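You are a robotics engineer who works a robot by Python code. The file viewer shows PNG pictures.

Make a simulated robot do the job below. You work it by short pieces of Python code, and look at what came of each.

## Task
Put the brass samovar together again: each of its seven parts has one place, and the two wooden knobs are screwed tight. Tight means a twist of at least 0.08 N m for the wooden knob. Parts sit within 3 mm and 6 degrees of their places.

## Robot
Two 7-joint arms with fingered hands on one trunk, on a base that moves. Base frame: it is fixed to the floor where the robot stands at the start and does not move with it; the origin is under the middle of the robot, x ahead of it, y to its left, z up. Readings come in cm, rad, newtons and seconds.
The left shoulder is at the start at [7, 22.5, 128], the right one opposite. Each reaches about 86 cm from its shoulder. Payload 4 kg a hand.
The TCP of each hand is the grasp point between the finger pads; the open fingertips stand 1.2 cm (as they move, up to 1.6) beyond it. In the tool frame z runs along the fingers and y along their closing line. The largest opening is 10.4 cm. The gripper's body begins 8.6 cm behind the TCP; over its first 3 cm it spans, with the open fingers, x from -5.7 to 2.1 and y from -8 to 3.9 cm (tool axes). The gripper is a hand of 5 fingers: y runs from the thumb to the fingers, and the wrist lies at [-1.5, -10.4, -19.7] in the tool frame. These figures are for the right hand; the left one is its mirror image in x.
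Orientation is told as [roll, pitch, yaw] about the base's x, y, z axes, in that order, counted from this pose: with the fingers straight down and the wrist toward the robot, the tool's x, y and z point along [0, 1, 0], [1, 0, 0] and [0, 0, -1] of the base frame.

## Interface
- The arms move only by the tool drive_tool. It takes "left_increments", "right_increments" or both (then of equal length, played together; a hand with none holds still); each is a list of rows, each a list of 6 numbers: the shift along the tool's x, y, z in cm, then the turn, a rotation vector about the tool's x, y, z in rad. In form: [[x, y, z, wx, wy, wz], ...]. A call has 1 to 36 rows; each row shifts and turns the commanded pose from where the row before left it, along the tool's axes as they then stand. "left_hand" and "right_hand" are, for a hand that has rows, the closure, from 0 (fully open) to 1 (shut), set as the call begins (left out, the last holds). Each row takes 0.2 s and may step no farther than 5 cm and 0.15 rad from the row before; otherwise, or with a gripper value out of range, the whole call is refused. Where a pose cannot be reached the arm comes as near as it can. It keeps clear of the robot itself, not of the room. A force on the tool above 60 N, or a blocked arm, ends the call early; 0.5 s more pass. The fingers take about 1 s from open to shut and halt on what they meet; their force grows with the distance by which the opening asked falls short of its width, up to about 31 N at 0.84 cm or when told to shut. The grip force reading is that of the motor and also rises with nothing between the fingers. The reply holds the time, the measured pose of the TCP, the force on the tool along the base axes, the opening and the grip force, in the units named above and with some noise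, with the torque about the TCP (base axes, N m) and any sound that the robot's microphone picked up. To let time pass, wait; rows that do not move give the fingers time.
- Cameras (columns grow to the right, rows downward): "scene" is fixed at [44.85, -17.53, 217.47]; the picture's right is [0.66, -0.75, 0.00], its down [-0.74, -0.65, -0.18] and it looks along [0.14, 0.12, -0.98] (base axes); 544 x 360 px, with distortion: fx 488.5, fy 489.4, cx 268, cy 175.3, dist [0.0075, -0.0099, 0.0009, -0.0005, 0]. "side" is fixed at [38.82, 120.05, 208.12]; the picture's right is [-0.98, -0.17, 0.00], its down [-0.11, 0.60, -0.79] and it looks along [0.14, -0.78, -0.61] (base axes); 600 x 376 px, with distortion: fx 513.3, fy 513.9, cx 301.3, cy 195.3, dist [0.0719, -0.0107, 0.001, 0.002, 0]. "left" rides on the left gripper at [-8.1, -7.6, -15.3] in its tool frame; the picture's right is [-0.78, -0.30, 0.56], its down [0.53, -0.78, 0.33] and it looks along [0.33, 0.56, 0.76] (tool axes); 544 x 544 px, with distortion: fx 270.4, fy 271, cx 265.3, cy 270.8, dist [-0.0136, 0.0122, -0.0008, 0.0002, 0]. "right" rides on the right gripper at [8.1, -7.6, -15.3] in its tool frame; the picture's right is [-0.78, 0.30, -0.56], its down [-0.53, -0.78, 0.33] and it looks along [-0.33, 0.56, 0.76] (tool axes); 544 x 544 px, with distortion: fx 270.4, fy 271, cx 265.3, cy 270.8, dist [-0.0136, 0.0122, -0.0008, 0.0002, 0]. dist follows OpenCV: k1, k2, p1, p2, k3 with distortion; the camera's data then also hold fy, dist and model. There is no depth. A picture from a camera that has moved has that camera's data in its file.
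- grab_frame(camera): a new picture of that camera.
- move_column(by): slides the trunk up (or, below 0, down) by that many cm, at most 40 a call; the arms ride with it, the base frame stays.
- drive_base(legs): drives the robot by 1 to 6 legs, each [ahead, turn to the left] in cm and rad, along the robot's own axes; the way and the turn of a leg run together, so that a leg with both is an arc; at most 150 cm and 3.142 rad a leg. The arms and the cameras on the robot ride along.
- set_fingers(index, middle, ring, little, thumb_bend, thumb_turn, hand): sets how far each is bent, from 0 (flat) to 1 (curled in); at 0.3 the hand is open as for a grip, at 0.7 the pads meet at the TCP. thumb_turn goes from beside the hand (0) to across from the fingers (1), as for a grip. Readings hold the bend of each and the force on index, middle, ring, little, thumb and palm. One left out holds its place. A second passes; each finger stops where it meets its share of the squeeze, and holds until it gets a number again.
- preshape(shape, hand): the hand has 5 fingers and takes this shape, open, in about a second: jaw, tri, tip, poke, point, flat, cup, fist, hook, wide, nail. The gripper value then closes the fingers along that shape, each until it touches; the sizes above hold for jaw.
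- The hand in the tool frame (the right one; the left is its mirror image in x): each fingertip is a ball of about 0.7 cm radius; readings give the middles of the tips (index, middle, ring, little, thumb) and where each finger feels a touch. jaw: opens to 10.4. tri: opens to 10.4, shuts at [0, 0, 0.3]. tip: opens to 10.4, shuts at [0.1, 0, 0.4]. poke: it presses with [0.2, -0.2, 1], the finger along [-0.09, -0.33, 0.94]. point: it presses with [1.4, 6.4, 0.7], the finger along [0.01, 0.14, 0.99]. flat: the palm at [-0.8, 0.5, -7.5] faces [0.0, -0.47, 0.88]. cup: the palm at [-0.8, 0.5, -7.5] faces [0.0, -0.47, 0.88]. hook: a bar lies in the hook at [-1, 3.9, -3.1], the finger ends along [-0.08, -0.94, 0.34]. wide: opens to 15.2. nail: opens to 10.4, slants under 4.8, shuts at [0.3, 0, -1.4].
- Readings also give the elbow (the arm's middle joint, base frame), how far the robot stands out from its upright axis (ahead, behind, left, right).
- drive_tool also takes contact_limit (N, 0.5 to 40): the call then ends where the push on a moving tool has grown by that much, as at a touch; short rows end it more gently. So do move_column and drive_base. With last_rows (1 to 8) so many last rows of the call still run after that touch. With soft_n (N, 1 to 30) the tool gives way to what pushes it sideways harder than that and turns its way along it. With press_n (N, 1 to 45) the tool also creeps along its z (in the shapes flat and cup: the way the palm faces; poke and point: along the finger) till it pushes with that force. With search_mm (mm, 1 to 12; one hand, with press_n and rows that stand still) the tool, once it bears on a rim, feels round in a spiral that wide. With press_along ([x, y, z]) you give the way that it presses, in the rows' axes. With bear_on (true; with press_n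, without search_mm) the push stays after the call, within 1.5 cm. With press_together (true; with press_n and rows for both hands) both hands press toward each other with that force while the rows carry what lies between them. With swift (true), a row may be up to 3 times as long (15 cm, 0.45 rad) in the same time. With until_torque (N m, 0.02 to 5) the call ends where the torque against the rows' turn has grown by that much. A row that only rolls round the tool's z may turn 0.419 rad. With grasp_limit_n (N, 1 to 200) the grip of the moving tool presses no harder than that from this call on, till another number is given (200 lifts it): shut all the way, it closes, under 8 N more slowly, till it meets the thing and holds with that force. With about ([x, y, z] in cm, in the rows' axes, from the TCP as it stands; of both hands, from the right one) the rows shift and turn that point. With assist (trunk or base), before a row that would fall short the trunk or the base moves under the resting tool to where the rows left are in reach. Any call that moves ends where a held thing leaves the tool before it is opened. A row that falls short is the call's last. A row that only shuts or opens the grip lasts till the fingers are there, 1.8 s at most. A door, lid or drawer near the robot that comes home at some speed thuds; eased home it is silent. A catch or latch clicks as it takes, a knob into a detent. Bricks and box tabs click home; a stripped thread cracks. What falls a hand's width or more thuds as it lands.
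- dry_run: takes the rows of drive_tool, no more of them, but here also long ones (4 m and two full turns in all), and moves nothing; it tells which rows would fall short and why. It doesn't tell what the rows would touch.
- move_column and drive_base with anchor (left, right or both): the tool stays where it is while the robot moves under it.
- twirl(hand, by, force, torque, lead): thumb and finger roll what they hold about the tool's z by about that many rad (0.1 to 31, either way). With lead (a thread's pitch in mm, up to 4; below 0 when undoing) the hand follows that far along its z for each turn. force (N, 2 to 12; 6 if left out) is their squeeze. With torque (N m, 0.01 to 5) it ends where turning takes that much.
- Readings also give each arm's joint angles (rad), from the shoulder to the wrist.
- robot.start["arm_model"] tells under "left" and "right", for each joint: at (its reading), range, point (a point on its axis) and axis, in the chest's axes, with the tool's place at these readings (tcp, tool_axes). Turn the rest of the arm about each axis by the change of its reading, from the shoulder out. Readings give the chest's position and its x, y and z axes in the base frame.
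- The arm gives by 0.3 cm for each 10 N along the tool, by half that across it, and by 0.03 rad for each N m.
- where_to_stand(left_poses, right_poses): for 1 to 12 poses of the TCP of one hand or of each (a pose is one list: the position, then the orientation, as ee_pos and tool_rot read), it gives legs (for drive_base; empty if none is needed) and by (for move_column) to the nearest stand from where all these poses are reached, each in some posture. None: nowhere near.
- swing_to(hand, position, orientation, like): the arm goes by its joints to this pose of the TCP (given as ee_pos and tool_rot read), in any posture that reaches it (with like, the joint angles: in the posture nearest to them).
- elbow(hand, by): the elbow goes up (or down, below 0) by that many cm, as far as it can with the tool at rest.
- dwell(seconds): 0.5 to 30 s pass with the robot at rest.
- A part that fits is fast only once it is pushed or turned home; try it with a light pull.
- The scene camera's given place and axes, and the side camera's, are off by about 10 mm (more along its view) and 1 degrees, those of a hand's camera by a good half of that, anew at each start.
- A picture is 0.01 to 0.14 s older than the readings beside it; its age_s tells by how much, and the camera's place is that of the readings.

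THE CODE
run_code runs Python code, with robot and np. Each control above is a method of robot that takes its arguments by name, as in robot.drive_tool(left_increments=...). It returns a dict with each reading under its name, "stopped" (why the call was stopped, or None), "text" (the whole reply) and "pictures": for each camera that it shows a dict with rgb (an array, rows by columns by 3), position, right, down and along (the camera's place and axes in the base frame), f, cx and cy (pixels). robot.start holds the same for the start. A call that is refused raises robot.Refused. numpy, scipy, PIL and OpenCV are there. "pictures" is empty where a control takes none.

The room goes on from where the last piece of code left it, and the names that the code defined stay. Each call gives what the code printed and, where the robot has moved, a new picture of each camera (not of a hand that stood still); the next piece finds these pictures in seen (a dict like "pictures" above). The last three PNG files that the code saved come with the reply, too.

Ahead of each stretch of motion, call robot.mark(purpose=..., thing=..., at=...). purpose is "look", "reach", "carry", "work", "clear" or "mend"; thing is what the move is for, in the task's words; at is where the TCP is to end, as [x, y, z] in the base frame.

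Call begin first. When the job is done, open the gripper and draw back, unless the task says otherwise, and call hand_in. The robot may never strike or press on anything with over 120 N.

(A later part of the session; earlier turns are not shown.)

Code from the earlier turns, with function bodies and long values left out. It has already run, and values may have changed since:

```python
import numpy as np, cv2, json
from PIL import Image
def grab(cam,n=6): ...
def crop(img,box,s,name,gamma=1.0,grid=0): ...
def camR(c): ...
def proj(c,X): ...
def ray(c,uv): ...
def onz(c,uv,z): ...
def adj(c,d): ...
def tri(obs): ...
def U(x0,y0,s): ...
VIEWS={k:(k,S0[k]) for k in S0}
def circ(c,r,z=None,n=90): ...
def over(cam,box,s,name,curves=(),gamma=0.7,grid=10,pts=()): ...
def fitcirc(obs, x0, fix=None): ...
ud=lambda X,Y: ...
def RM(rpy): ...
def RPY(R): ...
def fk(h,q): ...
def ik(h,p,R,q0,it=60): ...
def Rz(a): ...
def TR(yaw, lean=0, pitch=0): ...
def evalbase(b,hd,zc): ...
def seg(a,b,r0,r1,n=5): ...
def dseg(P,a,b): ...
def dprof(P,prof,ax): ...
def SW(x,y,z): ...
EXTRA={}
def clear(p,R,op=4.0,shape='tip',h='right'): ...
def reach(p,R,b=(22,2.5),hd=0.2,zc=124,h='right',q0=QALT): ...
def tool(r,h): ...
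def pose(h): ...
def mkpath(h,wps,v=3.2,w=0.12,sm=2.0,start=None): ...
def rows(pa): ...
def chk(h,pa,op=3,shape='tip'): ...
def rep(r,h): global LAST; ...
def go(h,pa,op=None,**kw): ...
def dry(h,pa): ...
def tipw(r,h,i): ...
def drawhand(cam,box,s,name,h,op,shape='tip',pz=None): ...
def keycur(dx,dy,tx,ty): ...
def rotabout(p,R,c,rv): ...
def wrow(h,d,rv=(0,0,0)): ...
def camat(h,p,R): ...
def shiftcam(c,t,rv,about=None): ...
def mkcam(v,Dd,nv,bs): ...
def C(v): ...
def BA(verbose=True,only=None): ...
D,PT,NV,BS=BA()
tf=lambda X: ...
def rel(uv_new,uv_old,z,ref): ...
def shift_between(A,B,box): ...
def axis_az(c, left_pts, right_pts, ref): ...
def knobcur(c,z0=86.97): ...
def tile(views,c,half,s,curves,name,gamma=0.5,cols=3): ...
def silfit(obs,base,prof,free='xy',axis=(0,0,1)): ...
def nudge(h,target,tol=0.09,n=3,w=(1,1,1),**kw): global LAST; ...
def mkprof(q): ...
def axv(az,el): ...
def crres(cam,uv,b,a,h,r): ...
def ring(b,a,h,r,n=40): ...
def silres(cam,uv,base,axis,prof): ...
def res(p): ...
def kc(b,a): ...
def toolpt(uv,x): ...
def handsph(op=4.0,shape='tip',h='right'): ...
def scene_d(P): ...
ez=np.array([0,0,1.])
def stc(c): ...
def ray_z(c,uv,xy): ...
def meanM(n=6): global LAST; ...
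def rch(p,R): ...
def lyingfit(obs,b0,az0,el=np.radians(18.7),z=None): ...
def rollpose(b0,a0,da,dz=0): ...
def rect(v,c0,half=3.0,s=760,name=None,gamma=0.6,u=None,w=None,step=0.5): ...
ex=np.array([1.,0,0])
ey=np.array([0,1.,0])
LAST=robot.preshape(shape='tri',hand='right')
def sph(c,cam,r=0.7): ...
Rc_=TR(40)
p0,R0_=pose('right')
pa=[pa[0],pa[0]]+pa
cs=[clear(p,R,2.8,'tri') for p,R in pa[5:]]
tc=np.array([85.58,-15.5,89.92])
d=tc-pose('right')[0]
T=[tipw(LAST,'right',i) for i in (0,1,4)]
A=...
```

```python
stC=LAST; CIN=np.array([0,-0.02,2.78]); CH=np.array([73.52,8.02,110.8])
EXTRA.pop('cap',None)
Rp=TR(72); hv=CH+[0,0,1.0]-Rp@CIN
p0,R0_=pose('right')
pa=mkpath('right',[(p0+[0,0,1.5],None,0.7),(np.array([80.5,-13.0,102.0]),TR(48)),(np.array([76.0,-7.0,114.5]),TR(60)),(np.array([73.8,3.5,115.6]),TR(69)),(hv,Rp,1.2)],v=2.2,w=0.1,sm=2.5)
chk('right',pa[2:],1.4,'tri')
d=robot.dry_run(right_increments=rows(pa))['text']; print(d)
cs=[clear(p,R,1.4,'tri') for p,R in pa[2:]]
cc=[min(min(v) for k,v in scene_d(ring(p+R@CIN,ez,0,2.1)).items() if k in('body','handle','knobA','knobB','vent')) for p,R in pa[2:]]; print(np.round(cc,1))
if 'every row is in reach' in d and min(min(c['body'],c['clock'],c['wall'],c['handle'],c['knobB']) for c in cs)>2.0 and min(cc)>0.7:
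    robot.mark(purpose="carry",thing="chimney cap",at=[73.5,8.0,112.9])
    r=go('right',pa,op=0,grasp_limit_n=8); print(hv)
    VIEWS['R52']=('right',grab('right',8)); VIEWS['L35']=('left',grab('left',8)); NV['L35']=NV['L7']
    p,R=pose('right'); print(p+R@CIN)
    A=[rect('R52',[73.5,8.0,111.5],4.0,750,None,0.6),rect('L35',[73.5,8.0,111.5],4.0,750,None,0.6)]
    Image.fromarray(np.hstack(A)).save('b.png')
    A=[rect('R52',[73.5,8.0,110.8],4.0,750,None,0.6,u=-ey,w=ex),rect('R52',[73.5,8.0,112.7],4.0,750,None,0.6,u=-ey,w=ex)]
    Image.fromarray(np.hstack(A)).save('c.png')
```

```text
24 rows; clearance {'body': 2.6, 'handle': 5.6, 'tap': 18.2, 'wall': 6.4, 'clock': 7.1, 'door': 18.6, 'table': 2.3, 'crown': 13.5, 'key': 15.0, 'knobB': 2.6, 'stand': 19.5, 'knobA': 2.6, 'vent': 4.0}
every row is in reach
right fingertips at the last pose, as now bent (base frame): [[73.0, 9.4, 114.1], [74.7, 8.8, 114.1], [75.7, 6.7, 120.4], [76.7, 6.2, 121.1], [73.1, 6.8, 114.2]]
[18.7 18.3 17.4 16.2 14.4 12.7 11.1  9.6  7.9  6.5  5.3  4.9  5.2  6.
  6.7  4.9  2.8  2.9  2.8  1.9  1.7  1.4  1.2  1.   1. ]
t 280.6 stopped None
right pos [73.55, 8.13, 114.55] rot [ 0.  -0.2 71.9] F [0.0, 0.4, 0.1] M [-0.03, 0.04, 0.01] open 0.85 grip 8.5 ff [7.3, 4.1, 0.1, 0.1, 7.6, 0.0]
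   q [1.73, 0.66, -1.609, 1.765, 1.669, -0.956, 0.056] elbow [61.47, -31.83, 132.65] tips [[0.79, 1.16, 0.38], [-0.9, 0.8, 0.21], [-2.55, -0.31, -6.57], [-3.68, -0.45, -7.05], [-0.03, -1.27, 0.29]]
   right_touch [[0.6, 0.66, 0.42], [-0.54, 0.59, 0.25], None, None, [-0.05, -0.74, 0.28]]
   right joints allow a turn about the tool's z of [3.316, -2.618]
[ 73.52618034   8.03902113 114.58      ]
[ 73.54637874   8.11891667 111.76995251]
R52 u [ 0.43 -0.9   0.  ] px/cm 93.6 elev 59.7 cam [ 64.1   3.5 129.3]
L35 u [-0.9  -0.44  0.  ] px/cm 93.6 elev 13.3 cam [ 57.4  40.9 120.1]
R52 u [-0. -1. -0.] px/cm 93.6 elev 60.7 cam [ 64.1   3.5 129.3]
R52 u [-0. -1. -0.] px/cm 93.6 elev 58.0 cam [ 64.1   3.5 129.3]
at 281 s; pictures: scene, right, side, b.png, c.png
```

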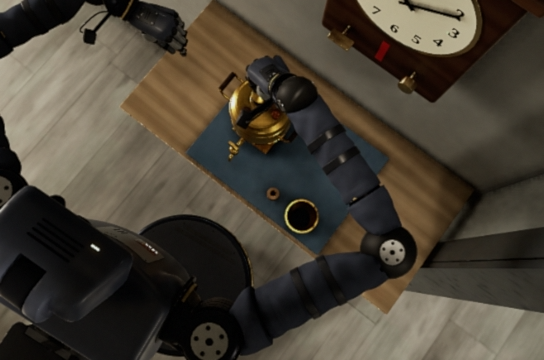

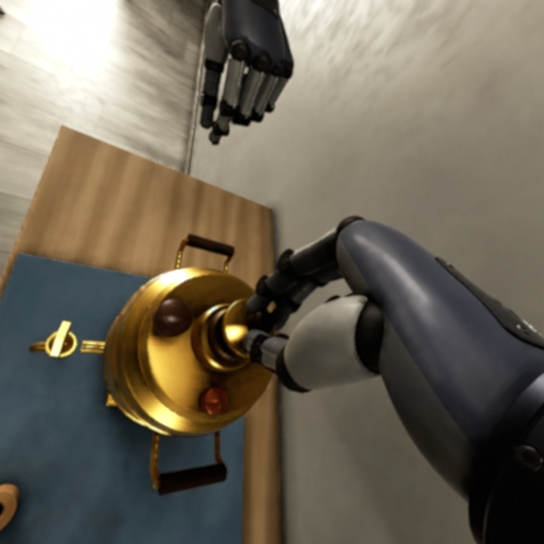

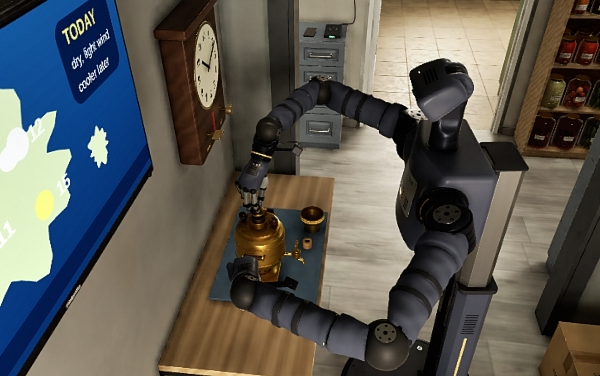

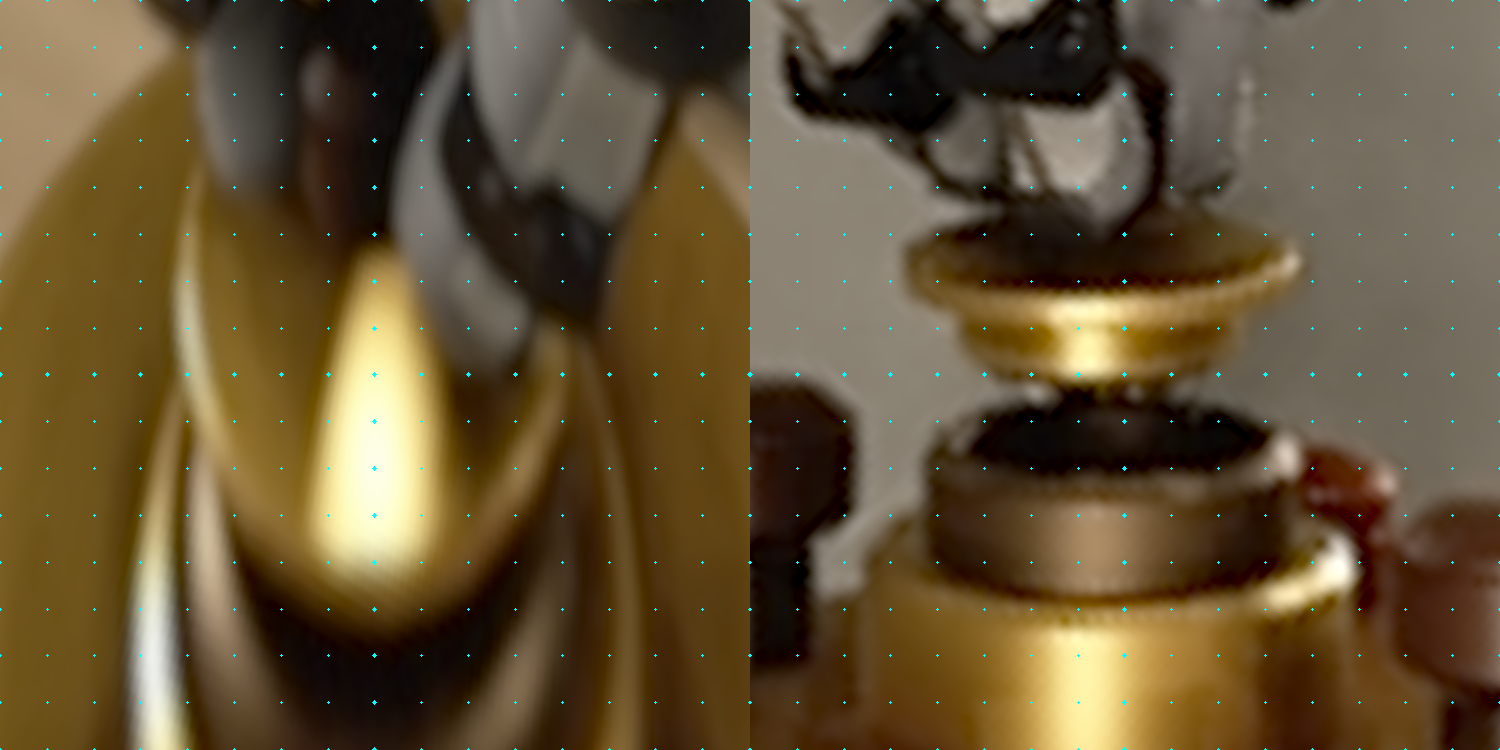

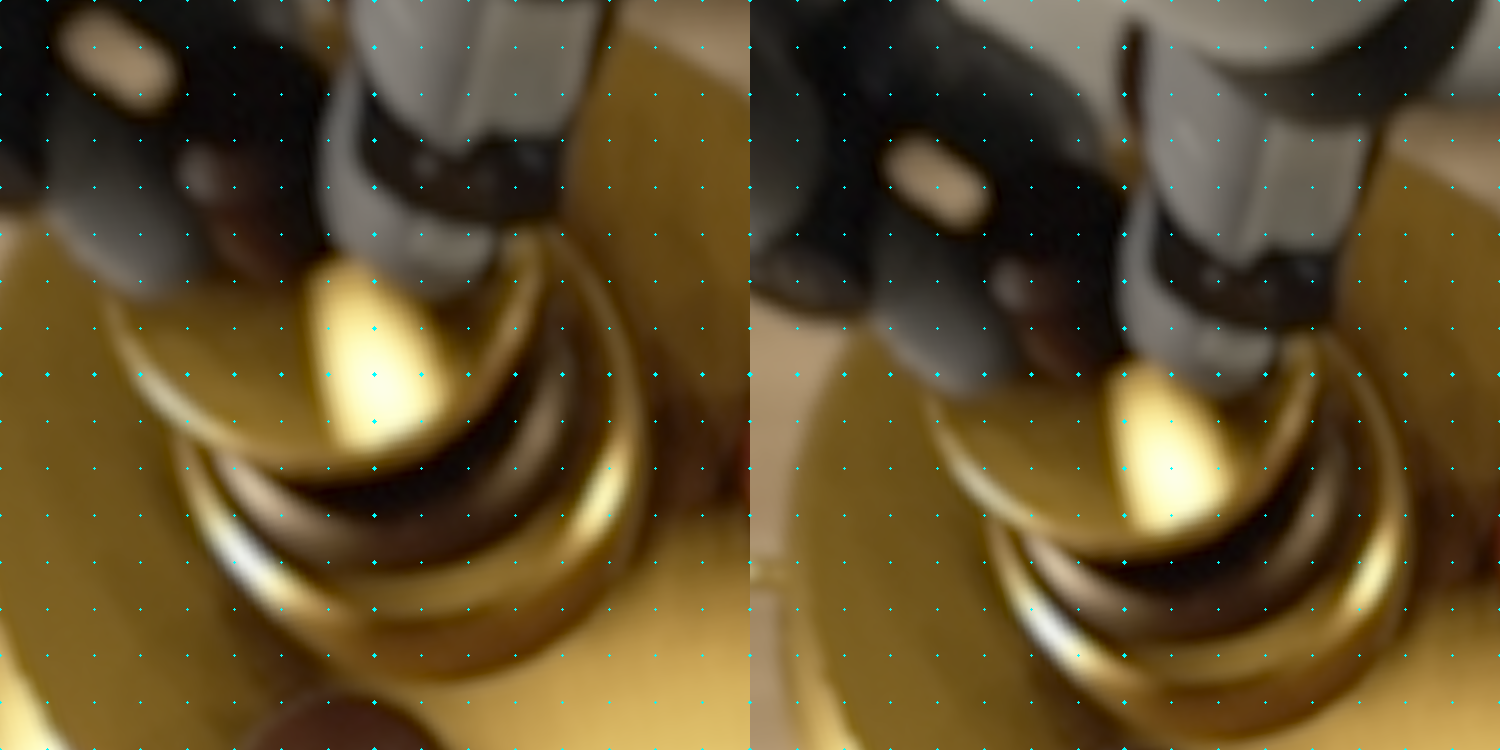

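```python
tg=np.array([73.5,7.96,113.75])
d=tg-pose('right')[0]
r=go('right',[wrow('right',d*0.6),wrow('right',d*0.4)])
VIEWS['R53']=('right',grab('right',8)); VIEWS['L36']=('left',grab('left',8)); NV['L36']=NV['L7']
A=[rect('R53',[73.5,8.0,111.5],4.0,750,None,0.6),rect('L36',[73.5,8.0,111.5],4.0,750,None,0.6)]
Image.fromarray(np.hstack(A)).save('b.png')
```

```text
t 281.3 stopped None
right pos [73.51, 8.06, 113.75] rot [ 0.  -0.2 72. ] F [0.2, 0.1, -0.3] M [0.0, 0.03, 0.0] open 0.85 grip 8.1 ff [7.2, 3.9, 0.0, 0.1, 7.3, 0.0]
   q [1.716, 0.665, -1.616, 1.775, 1.651, -0.942, 0.063] elbow [61.51, -31.76, 132.42] tips [[0.79, 1.16, 0.38], [-0.9, 0.8, 0.21], [-2.55, -0.31, -6.57], [-3.68, -0.45, -7.05], [-0.03, -1.27, 0.29]]
   right_touch [[0.58, 0.72, 0.39], [-0.39, 0.7, 0.22], None, None, [0.01, -0.7, 0.38]]
   right joints allow a turn about the tool's z of [3.316, -2.618]
R53 u [ 0.42 -0.91  0.  ] px/cm 93.6 elev 57.8 cam [ 63.8   3.6 128.4]
L36 u [-0.9  -0.44  0.  ] px/cm 93.6 elev 13.3 cam [ 57.4  40.9 120.1]
at 281 s; pictures: scene, right, side, b.png
```

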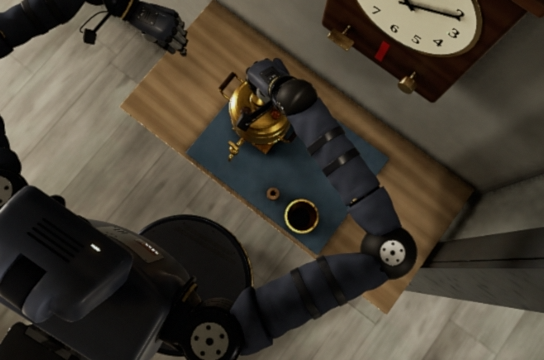

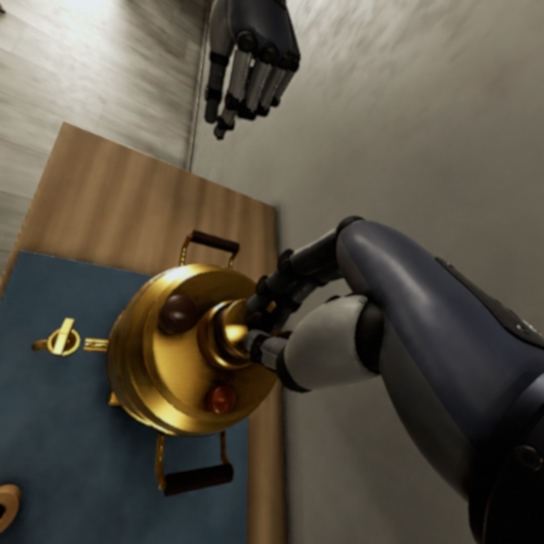

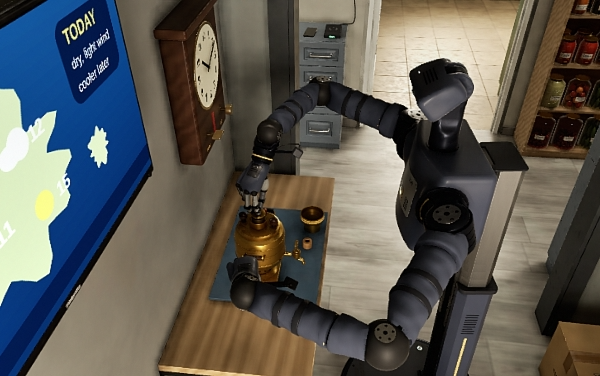

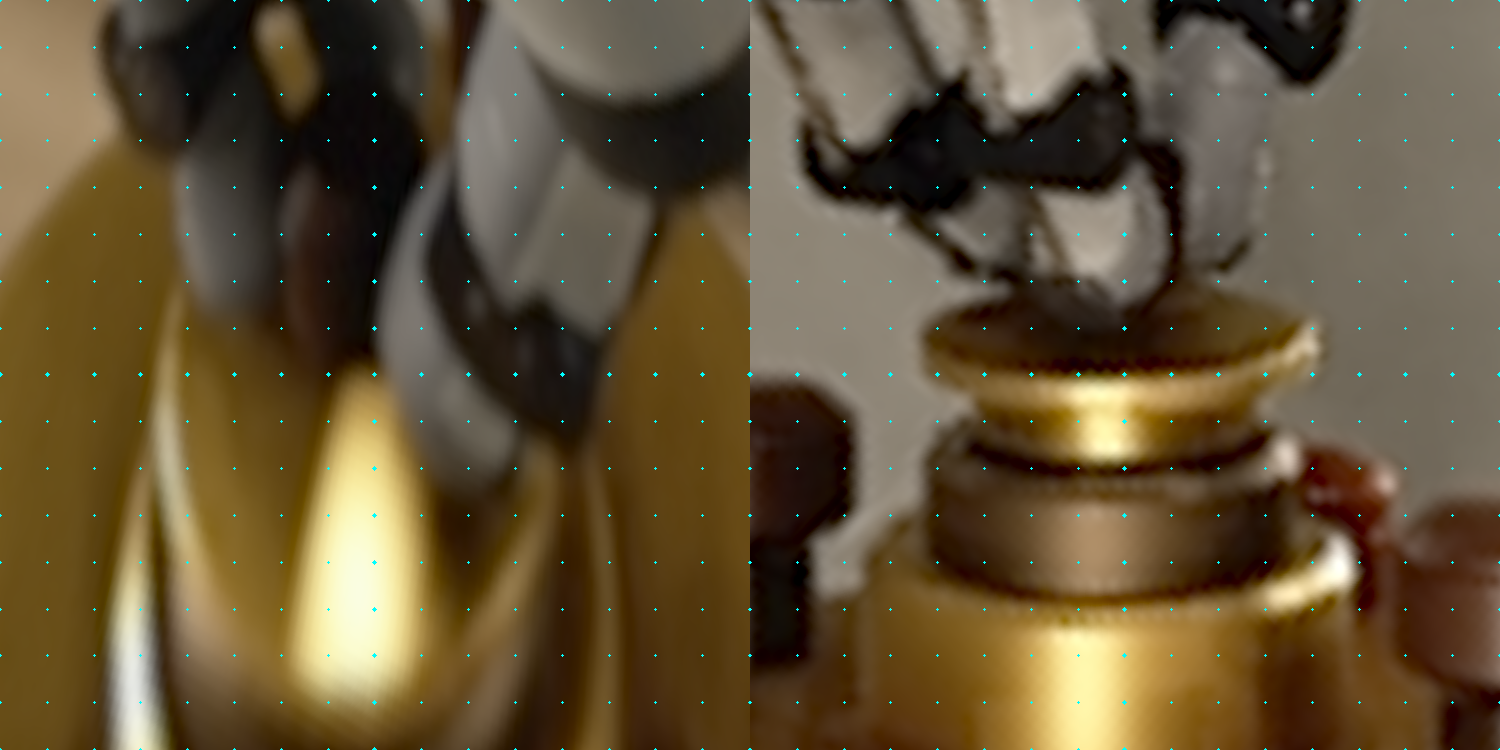

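```python
rw=[wrow('right',[0.04,-0.02,-0.12])]+[wrow('right',[0,0,-0.14])]*8
r=go('right',rw,contact_limit=3)
z1=pose('right')[0][2]
if z1<113.2:
    robot.mark(purpose="work",thing="chimney cap",at=[73.5,8.0,112.8])
    r=go('right',[[0]*6]*8,press_n=7)
VIEWS['R54']=('right',grab('right',8)); VIEWS['L37']=('left',grab('left',8)); NV['L37']=NV['L7']
A=[rect('R54',[73.5,8.0,111.5],4.0,750,None,0.6),rect('L37',[73.5,8.0,111.5],4.0,750,None,0.6)]
Image.fromarray(np.hstack(A)).save('b.png')
```

```text
t 282.9 stopped stopped in row 5 (right hand): the force on the tool changed by as much as was asked; the commanded pose now lies on the row's line, as far along as the tool got
right pos [73.52, 7.86, 113.49] rot [ 0.1  0.3 72. ] F [-0.4, 0.8, 0.9] M [0.03, -0.01, 0.0] open 0.89 grip 8.0 ff [7.3, 4.5, 0.0, 0.1, 7.0, 0.0]
   q [1.709, 0.663, -1.613, 1.772, 1.651, -0.948, 0.061] elbow [61.49, -32.15, 132.14] tips [[0.79, 1.16, 0.38], [-0.87, 0.81, 0.3], [-2.55, -0.31, -6.57], [-3.68, -0.45, -7.05], [-0.03, -1.27, 0.29]]
   right_touch [[0.58, 0.76, 0.47], [-0.43, 0.58, 0.34], None, None, [0.05, -0.65, 0.24]]
   right joints allow a turn about the tool's z of [3.316, -2.793]
   stopped in row 5 (right hand) the force on the tool changed by as much as was asked; the commanded pose now lies on the row's line, as far along as the tool got
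R54 u [ 0.44 -0.9   0.  ] px/cm 93.6 elev 57.6 cam [ 64.    3.3 128.2]
L37 u [-0.9  -0.44  0.  ] px/cm 93.6 elev 13.2 cam [ 57.4  40.9 120.1]
at 283 s; pictures: scene, side, b.png
```

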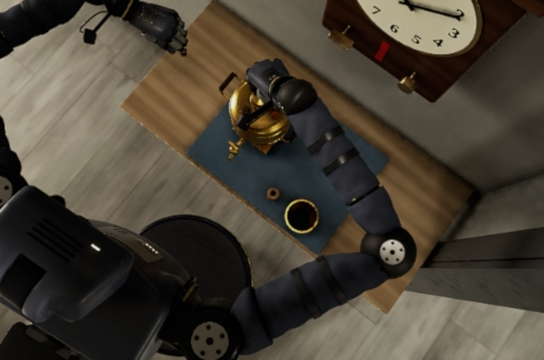

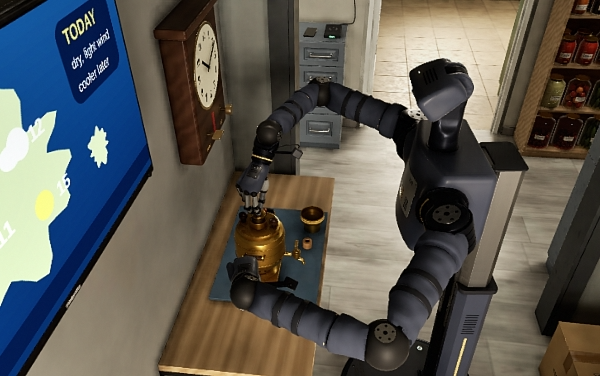

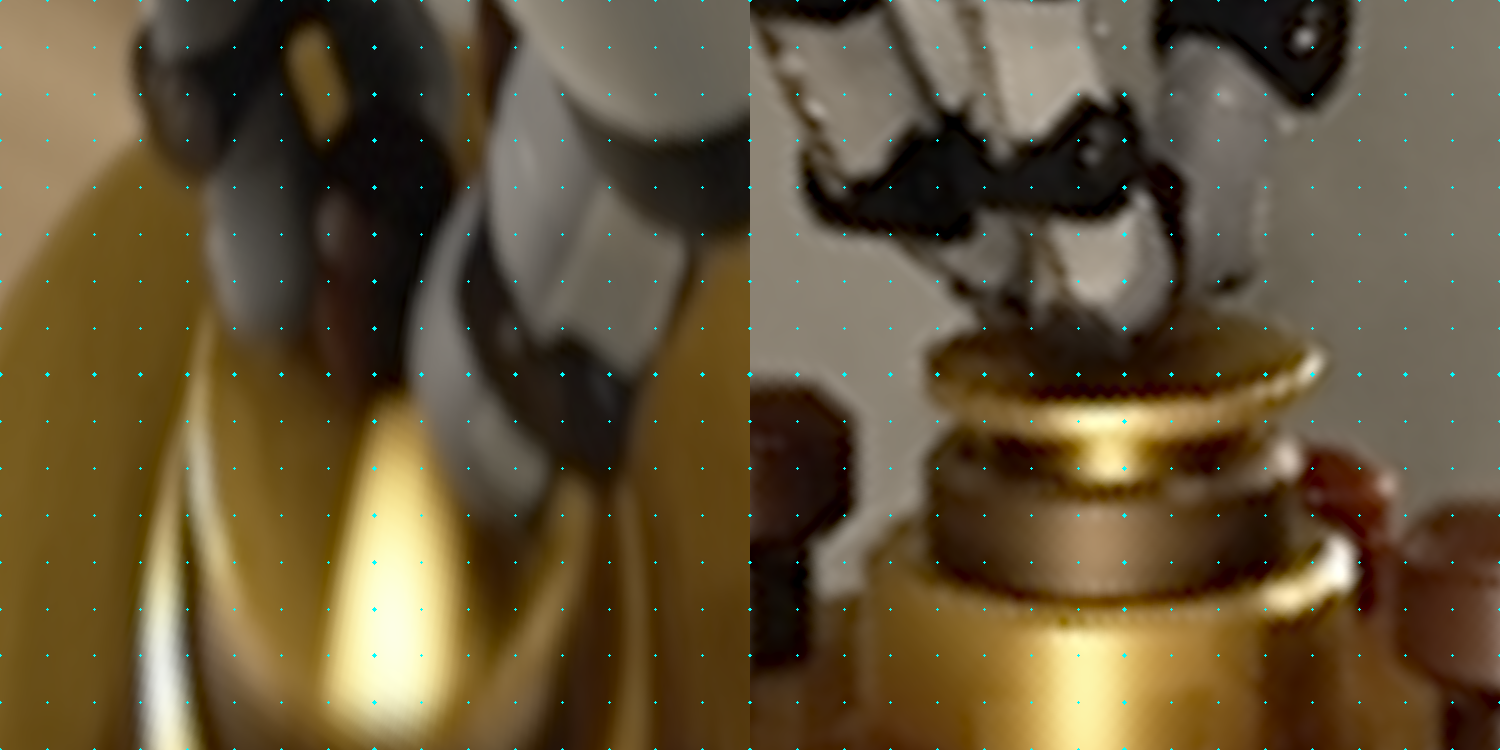

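```python
rw=[wrow('right',[0.1,0.07,0.0])]+[wrow('right',[0,0,-0.12])]*8
r=go('right',rw,contact_limit=4)
z1=pose('right')[0][2]
if z1<113.15:
    robot.mark(purpose="work",thing="chimney cap",at=[73.5,8.0,112.8])
    r=go('right',[[0]*6]*8,press_n=7)
VIEWS['R55']=('right',grab('right',8)); VIEWS['L38']=('left',grab('left',8)); NV['L38']=NV['L7']
A=[rect('R55',[73.5,8.0,111.5],4.0,750,None,0.6),rect('L38',[73.5,8.0,111.5],4.0,750,None,0.6)]
Image.fromarray(np.hstack(A)).save('b.png')
```

```text
t 284.4 stopped stopped in row 5 (right hand): the force on the tool changed by as much as was asked; the commanded pose now lies on the row's line, as far along as the tool got
right pos [73.66, 8.0, 113.34] rot [ 0.1  0.3 72. ] F [0.8, 0.9, -0.8] M [0.03, -0.06, 0.01] open 0.8 grip 8.4 ff [7.8, 6.9, 0.0, 0.0, 6.9, 0.1]
   q [1.703, 0.661, -1.611, 1.766, 1.649, -0.948, 0.056] elbow [61.72, -31.72, 132.34] tips [[0.79, 1.16, 0.38], [-0.85, 0.91, 0.39], [-2.55, -0.31, -6.57], [-3.68, -0.45, -7.05], [-0.03, -1.27, 0.29]]
   right_touch [[0.66, 0.63, 0.49], [-0.36, 0.59, 0.59], None, None, [0.02, -0.7, 0.3]]
   right joints allow a turn about the tool's z of [3.316, -2.793]
   stopped in row 5 (right hand) the force on the tool changed by as much as was asked; the commanded pose now lies on the row's line, as far along as the tool got
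R55 u [ 0.43 -0.9   0.  ] px/cm 93.6 elev 58.1 cam [ 64.1   3.5 128.2]
L38 u [-0.9  -0.44  0.  ] px/cm 93.6 elev 13.2 cam [ 57.5  40.9 120.1]
at 284 s; pictures: scene, side, b.png
```

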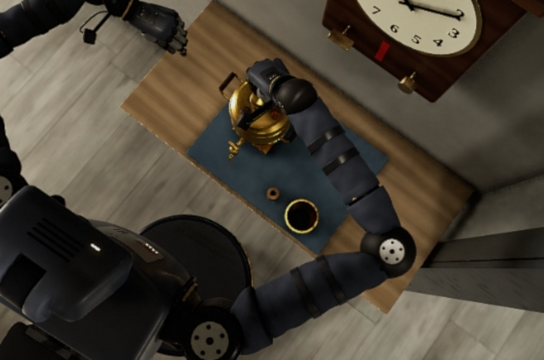

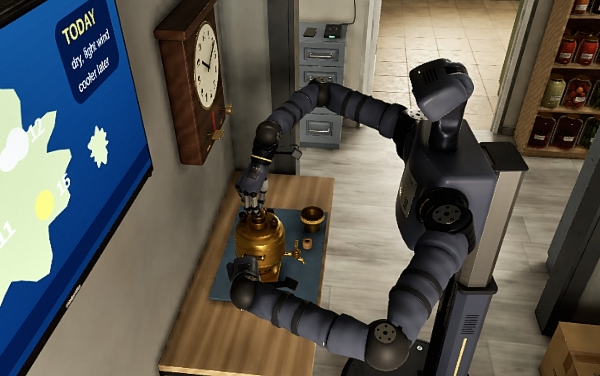

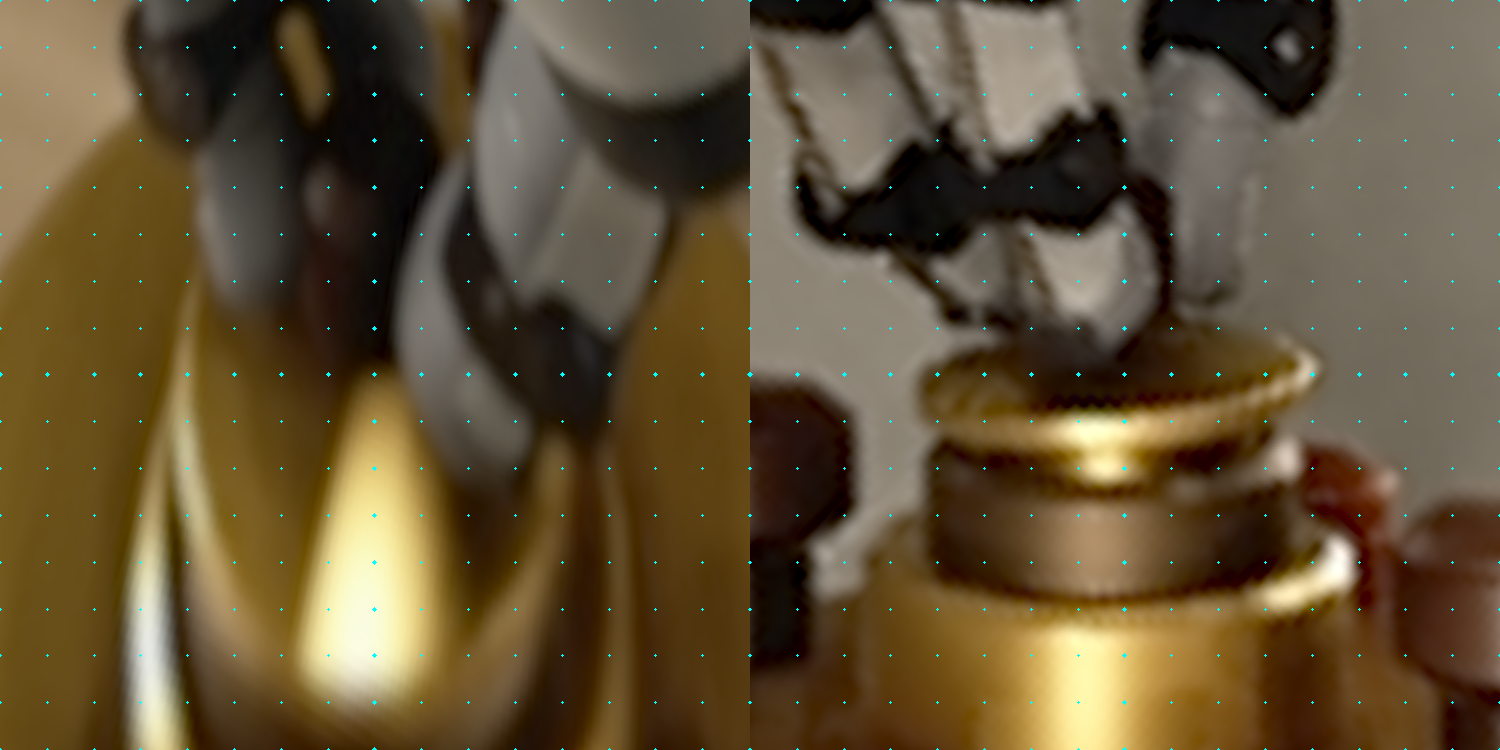

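```python
rw=[wrow('right',[0.07,0.03,0.06]),wrow('right',[0.07,0.03,0.0])]+[wrow('right',[0,0,-0.12])]*7
r=go('right',rw,contact_limit=4)
z1=pose('right')[0][2]
if z1<113.1:
    robot.mark(purpose="work",thing="chimney cap",at=[73.5,8.0,112.8])
    r=go('right',[[0]*6]*8,press_n=7)
VIEWS['R56']=('right',grab('right',8)); VIEWS['L39']=('left',grab('left',8)); NV['L39']=NV['L7']
A=[rect('R56',[73.5,8.0,111.5],4.0,750,None,0.6),rect('L39',[73.5,8.0,111.5],4.0,750,None,0.6)]
Image.fromarray(np.hstack(A)).save('b.png')
```

```text
t 286.7 stopped stopped in row 9 (right hand): the force on the tool changed by as much as was asked; the commanded pose now lies on the row's line, as far along as the tool got
right pos [73.79, 8.16, 112.99] rot [ 0.1  0.2 71.8] F [0.3, 0.3, 0.7] M [0.04, 0.0, 0.0] open 0.81 grip 8.3 ff [6.0, 5.2, 0.0, 0.0, 6.8, 0.0]
   q [1.695, 0.658, -1.613, 1.761, 1.642, -0.942, 0.054] elbow [62.0, -31.82, 131.96] tips [[0.89, 1.02, 0.39], [-0.76, 0.78, 0.38], [-2.55, -0.31, -6.57], [-3.68, -0.45, -7.05], [0.03, -1.34, 0.35]]
   right_touch [[0.71, 0.66, 0.4], [-0.5, 0.62, 0.59], None, None, [0.13, -0.79, 0.28]]
   right joints allow a turn about the tool's z of [3.316, -2.618]
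   stopped in row 9 (right hand) the force on the tool changed by as much as was asked; the commanded pose now lies on the row's line, as far along as the tool got
t 288.7 stopped None
right pos [73.71, 8.16, 112.76] rot [-0.1 -0.2 71.8] F [0.9, -1.3, 6.9] M [0.05, -0.08, -0.02] open 0.83 grip 8.1 ff [5.6, 8.4, 0.0, 0.1, 8.5, 0.1]
   q [1.689, 0.658, -1.611, 1.763, 1.635, -0.937, 0.056] elbow [61.6, -31.52, 132.23] tips [[0.89, 1.02, 0.39], [-0.82, 0.77, 0.32], [-2.55, -0.31, -6.57], [-3.68, -0.45, -7.05], [0.03, -1.34, 0.35]]
   left_mean force [0.08, 0.03, -0.03]
   right_mean force [0.06, -0.95, 5.49]
   right_touch [[0.69, 0.59, 0.44], [-0.38, 0.46, 0.78], None, None, [0.08, -0.9, 0.38]]
   right joints allow a turn about the tool's z of [3.316, -2.793]
R56 u [ 0.44 -0.9   0.  ] px/cm 93.6 elev 57.3 cam [ 64.2   3.5 127.6]
L39 u [-0.9  -0.44  0.  ] px/cm 93.6 elev 13.3 cam [ 57.5  40.9 120.1]
at 289 s; pictures: scene, right, side, b.png
```

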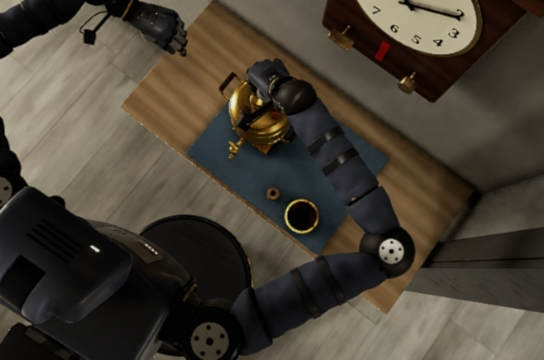

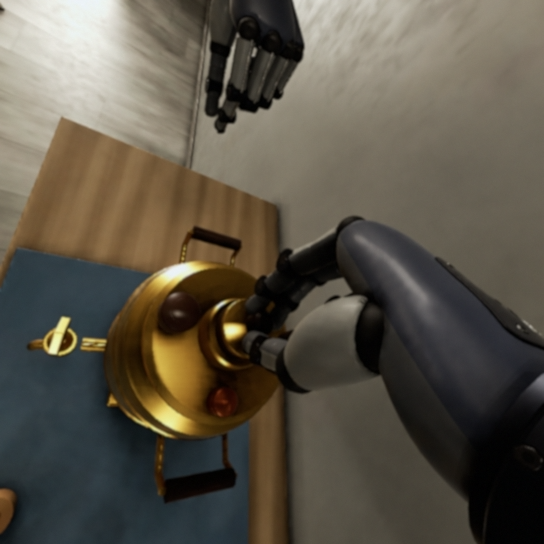

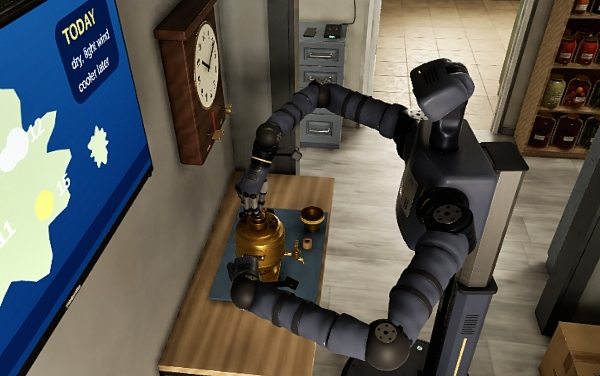

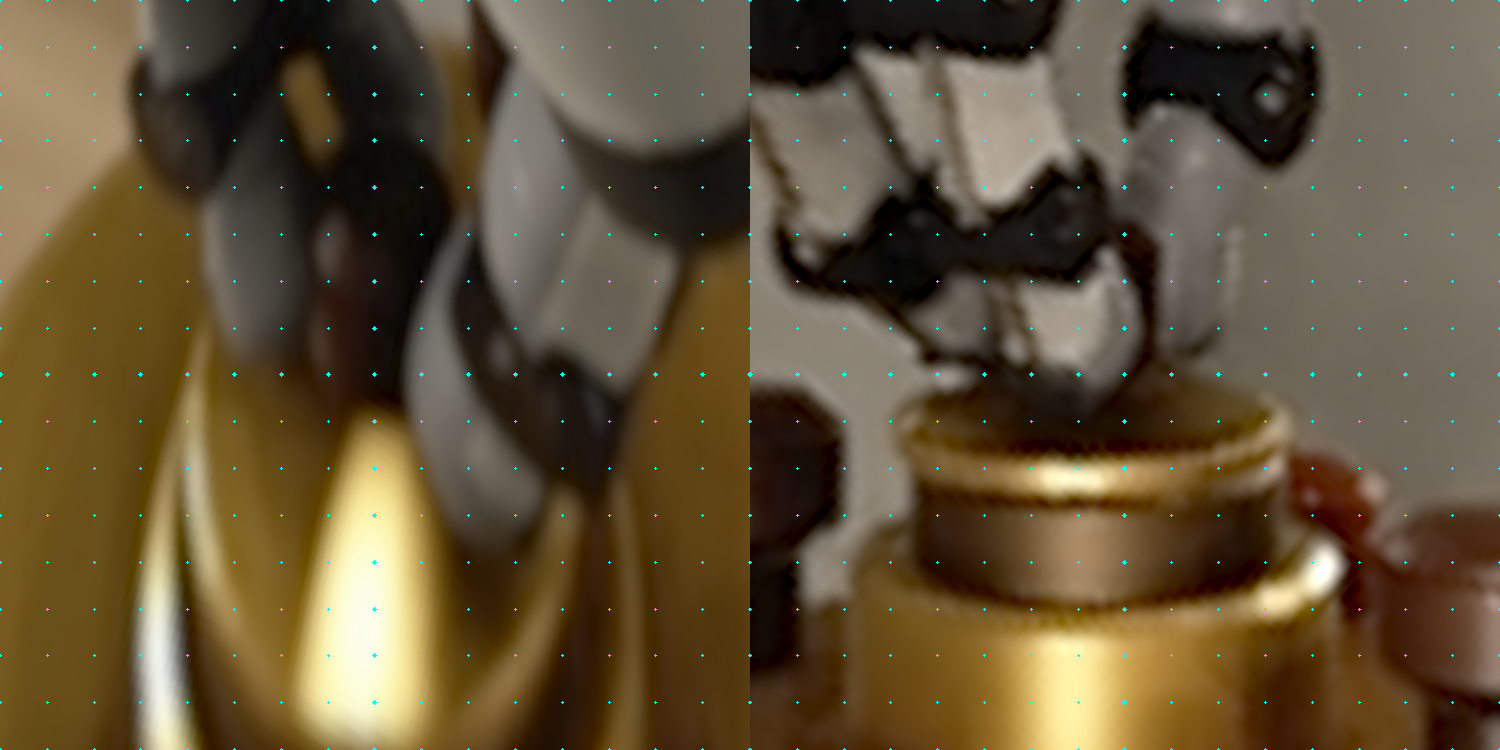

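```python
r=go('right',[[0]*6]*7,op=0,grasp_limit_n=12,press_n=12)
CR=np.array([61.34,-16.39,86.97])
L=[]
for v in VIEWS:
    try: c=C(v)
    except Exception as e: continue
    d=CR+[0,0,3.5]-c['position']; uv=proj(c,CR+[0,0,3.5])[0]; H,W=c['rgb'].shape[:2]
    if d@c['along']>0 and 15<uv[0]<W-15 and 15<uv[1]<H-15 and np.linalg.norm(d)<70:
        L.append((float(round(np.linalg.norm(d),1)),round(np.degrees(np.arcsin(-d[2]/np.linalg.norm(d)))),round(np.degrees(np.arctan2(d[1],d[0]))),v))
L.sort(); print(L)
```

```text
t 290.3 stopped None
right pos [73.68, 8.15, 112.71] rot [-0.2 -0.4 72. ] F [-0.5, -0.7, 11.4] M [0.07, -0.07, 0.0] open 0.9 grip 12.0 ff [9.6, 7.3, 0.0, 0.0, 12.5, 0.0]
   q [1.686, 0.661, -1.611, 1.765, 1.632, -0.932, 0.054] elbow [61.9, -31.63, 131.8] tips [[0.89, 1.02, 0.39], [-0.88, 0.68, 0.3], [-2.55, -0.31, -6.57], [-3.68, -0.45, -7.05], [0.03, -1.34, 0.35]]
   left_mean force [-0.34, -0.1, 0.0]
   right_mean force [-0.72, -0.94, 10.3]
   right_touch [[0.56, 0.7, 0.5], [-0.43, 0.52, 0.81], None, None, [0.02, -0.81, 0.22]]
   right joints allow a turn about the tool's z of [3.316, -2.793]
[(17.1, 75, 132, 'R9'), (17.3, 84, -162, 'R5'), (19.7, 60, -5, 'L2'), (19.7, 60, -5, 'L3'), (23.2, 61, 0, 'L1'), (27.3, 89, 180, 'R2'), (28.1, 85, -129, 'R6'), (30.6, 86, -177, 'Rc'), (32.2, 23, -72, 'R42'), (32.2, 23, -71, 'R43'), (32.2, 24, -71, 'R44'), (33.1, 27, -71, 'R41'), (37.6, 47, 22, 'R1'), (43.2, 52, -99, 'R46'), (44.8, 54, -99, 'R45'), (50.2, 72, 3, 'right'), (64.4, 27, -86, 'L10'), (64.4, 27, -86, 'L7'), (64.6, 27, -86, 'L11'), (64.6, 27, -86, 'L12'), (64.6, 27, -86, 'L13'), (64.6, 27, -86, 'L14'), (64.6, 27, -86, 'L15'), (64.6, 27, -86, 'L16'), (64.6, 27, -86, 'L17'), (64.6, 27, -86, 'L18'), (64.6, 27, -86, 'L19'), (64.6, 27, -86, 'L20'), (64.6, 27, -86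, 'L21'), (64.6, 27, -86, 'L22'), (64.6, 27, -86, 'L23'), (64.6, 27, -86, 'L24'), (64.6, 27, -86, 'L25'), (64.6, 27, -86, 'L27'), (64.6, 27, -86, 'L28'), (64.6, 27, -86, 'L29'), (64.6, 27, -86, 'L30'), (64.6, 27, -86, 'L31'), (64.6, 27, -86, 'L32'), (64.6, 27, -86, 'L33'), (64.6, 27, -86, 'L34'), (64.6, 27, -86, 'L35'), (64.6, 27, -86, 'L36'), (64.6, 27, -86, 'L37'), (64.6, 27, -86, 'L38'), (64.6, 27, -86, 'L39'), (64.6, 27, -86, 'L8'), (64.6, 27, -86, 'L9'), (64.7, 27, -86, 'L26')]
at 290 s; pictures: scene, side
```

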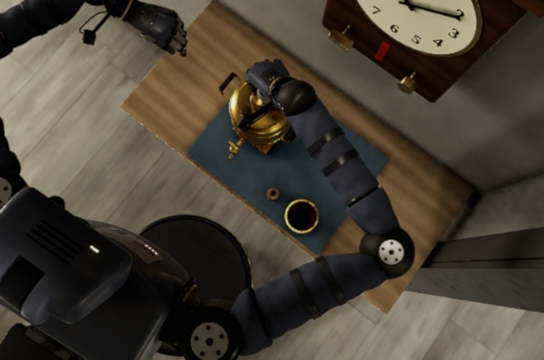

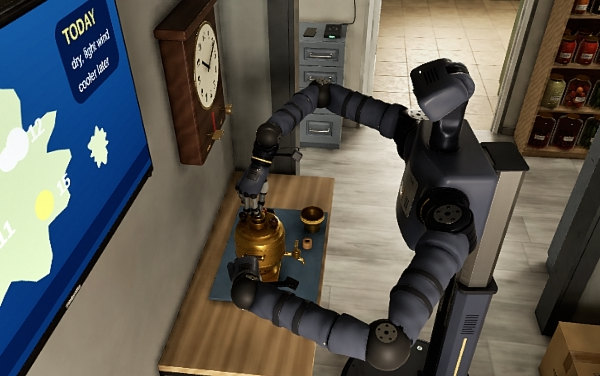

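```python
A=[]
for v in ['L39','L20','R45','R1']:
    a=rect(v,CR+[0,0,3.5],6.0,500,None,0.55,step=1.0); cv2.putText(a,v,(4,14),0,0.5,(255,255,0),1); A.append(a)
a=rect('sd11',CR+[0,0,3.5],6.0,500,None,0.55,step=1.0); A.append(a)
a=rect('R41',CR+[0,0,3.5],6.0,500,None,0.55,step=1.0); A.append(a)
Image.fromarray(np.vstack([np.hstack(A[i:i+3]) for i in range(0,len(A),3)])).save('b.png')
A=[]
for v in ['R2','R6','Rc','R5','L2','sc11']:
    a=rect(v,CR+[0,0,6.7],5.5,500,None,0.45,u=-ey,w=ex,step=1.0); cv2.putText(a,v,(4,14),0,0.5,(255,255,0),1); A.append(a)
Image.fromarray(np.vstack([np.hstack(A[i:i+3]) for i in range(0,len(A),3)])).save('c.png')
```

```text
L39 u [-1.   -0.07  0.  ] px/cm 41.6 elev 27.3 cam [ 57.5  40.9 120.1]
L20 u [-1.   -0.07  0.  ] px/cm 41.6 elev 27.4 cam [ 57.5  40.8 120.2]
R45 u [-0.99  0.15  0.  ] px/cm 41.6 elev 53.5 cam [ 65.5   9.9 126.5]
R1 u [ 0.38 -0.93  0.  ] px/cm 41.6 elev 46.5 cam [ 37.4 -26.2 117.8]
sd11 u [-0.99 -0.16  0.  ] px/cm 41.6 elev 40.5 cam [ 39.4 119.1 207.6]
R41 u [-0.95 -0.32  0.  ] px/cm 41.6 elev 26.8 cam [ 51.9  11.6 105.4]
R2 u [-0. -1. -0.] px/cm 45.4 elev 88.8 cam [ 61.8 -16.4 117.8]
R6 u [-0. -1. -0.] px/cm 45.4 elev 84.4 cam [ 62.9 -14.5 118.5]
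Rc u [-0. -1. -0.] px/cm 45.4 elev 85.8 cam [ 63.3 -16.3 121. ]
R5 u [-0. -1. -0.] px/cm 45.4 elev 83.1 cam [ 63.  -15.9 107.7]
L2 u [-0. -1. -0.] px/cm 45.4 elev 54.9 cam [ 51.6 -15.6 107.6]
sc11 u [-0. -1. -0.] px/cm 45.4 elev 82.6 cam [ 45.4 -18.2 217.3]
at 290 s; pictures: b.png, c.png
```

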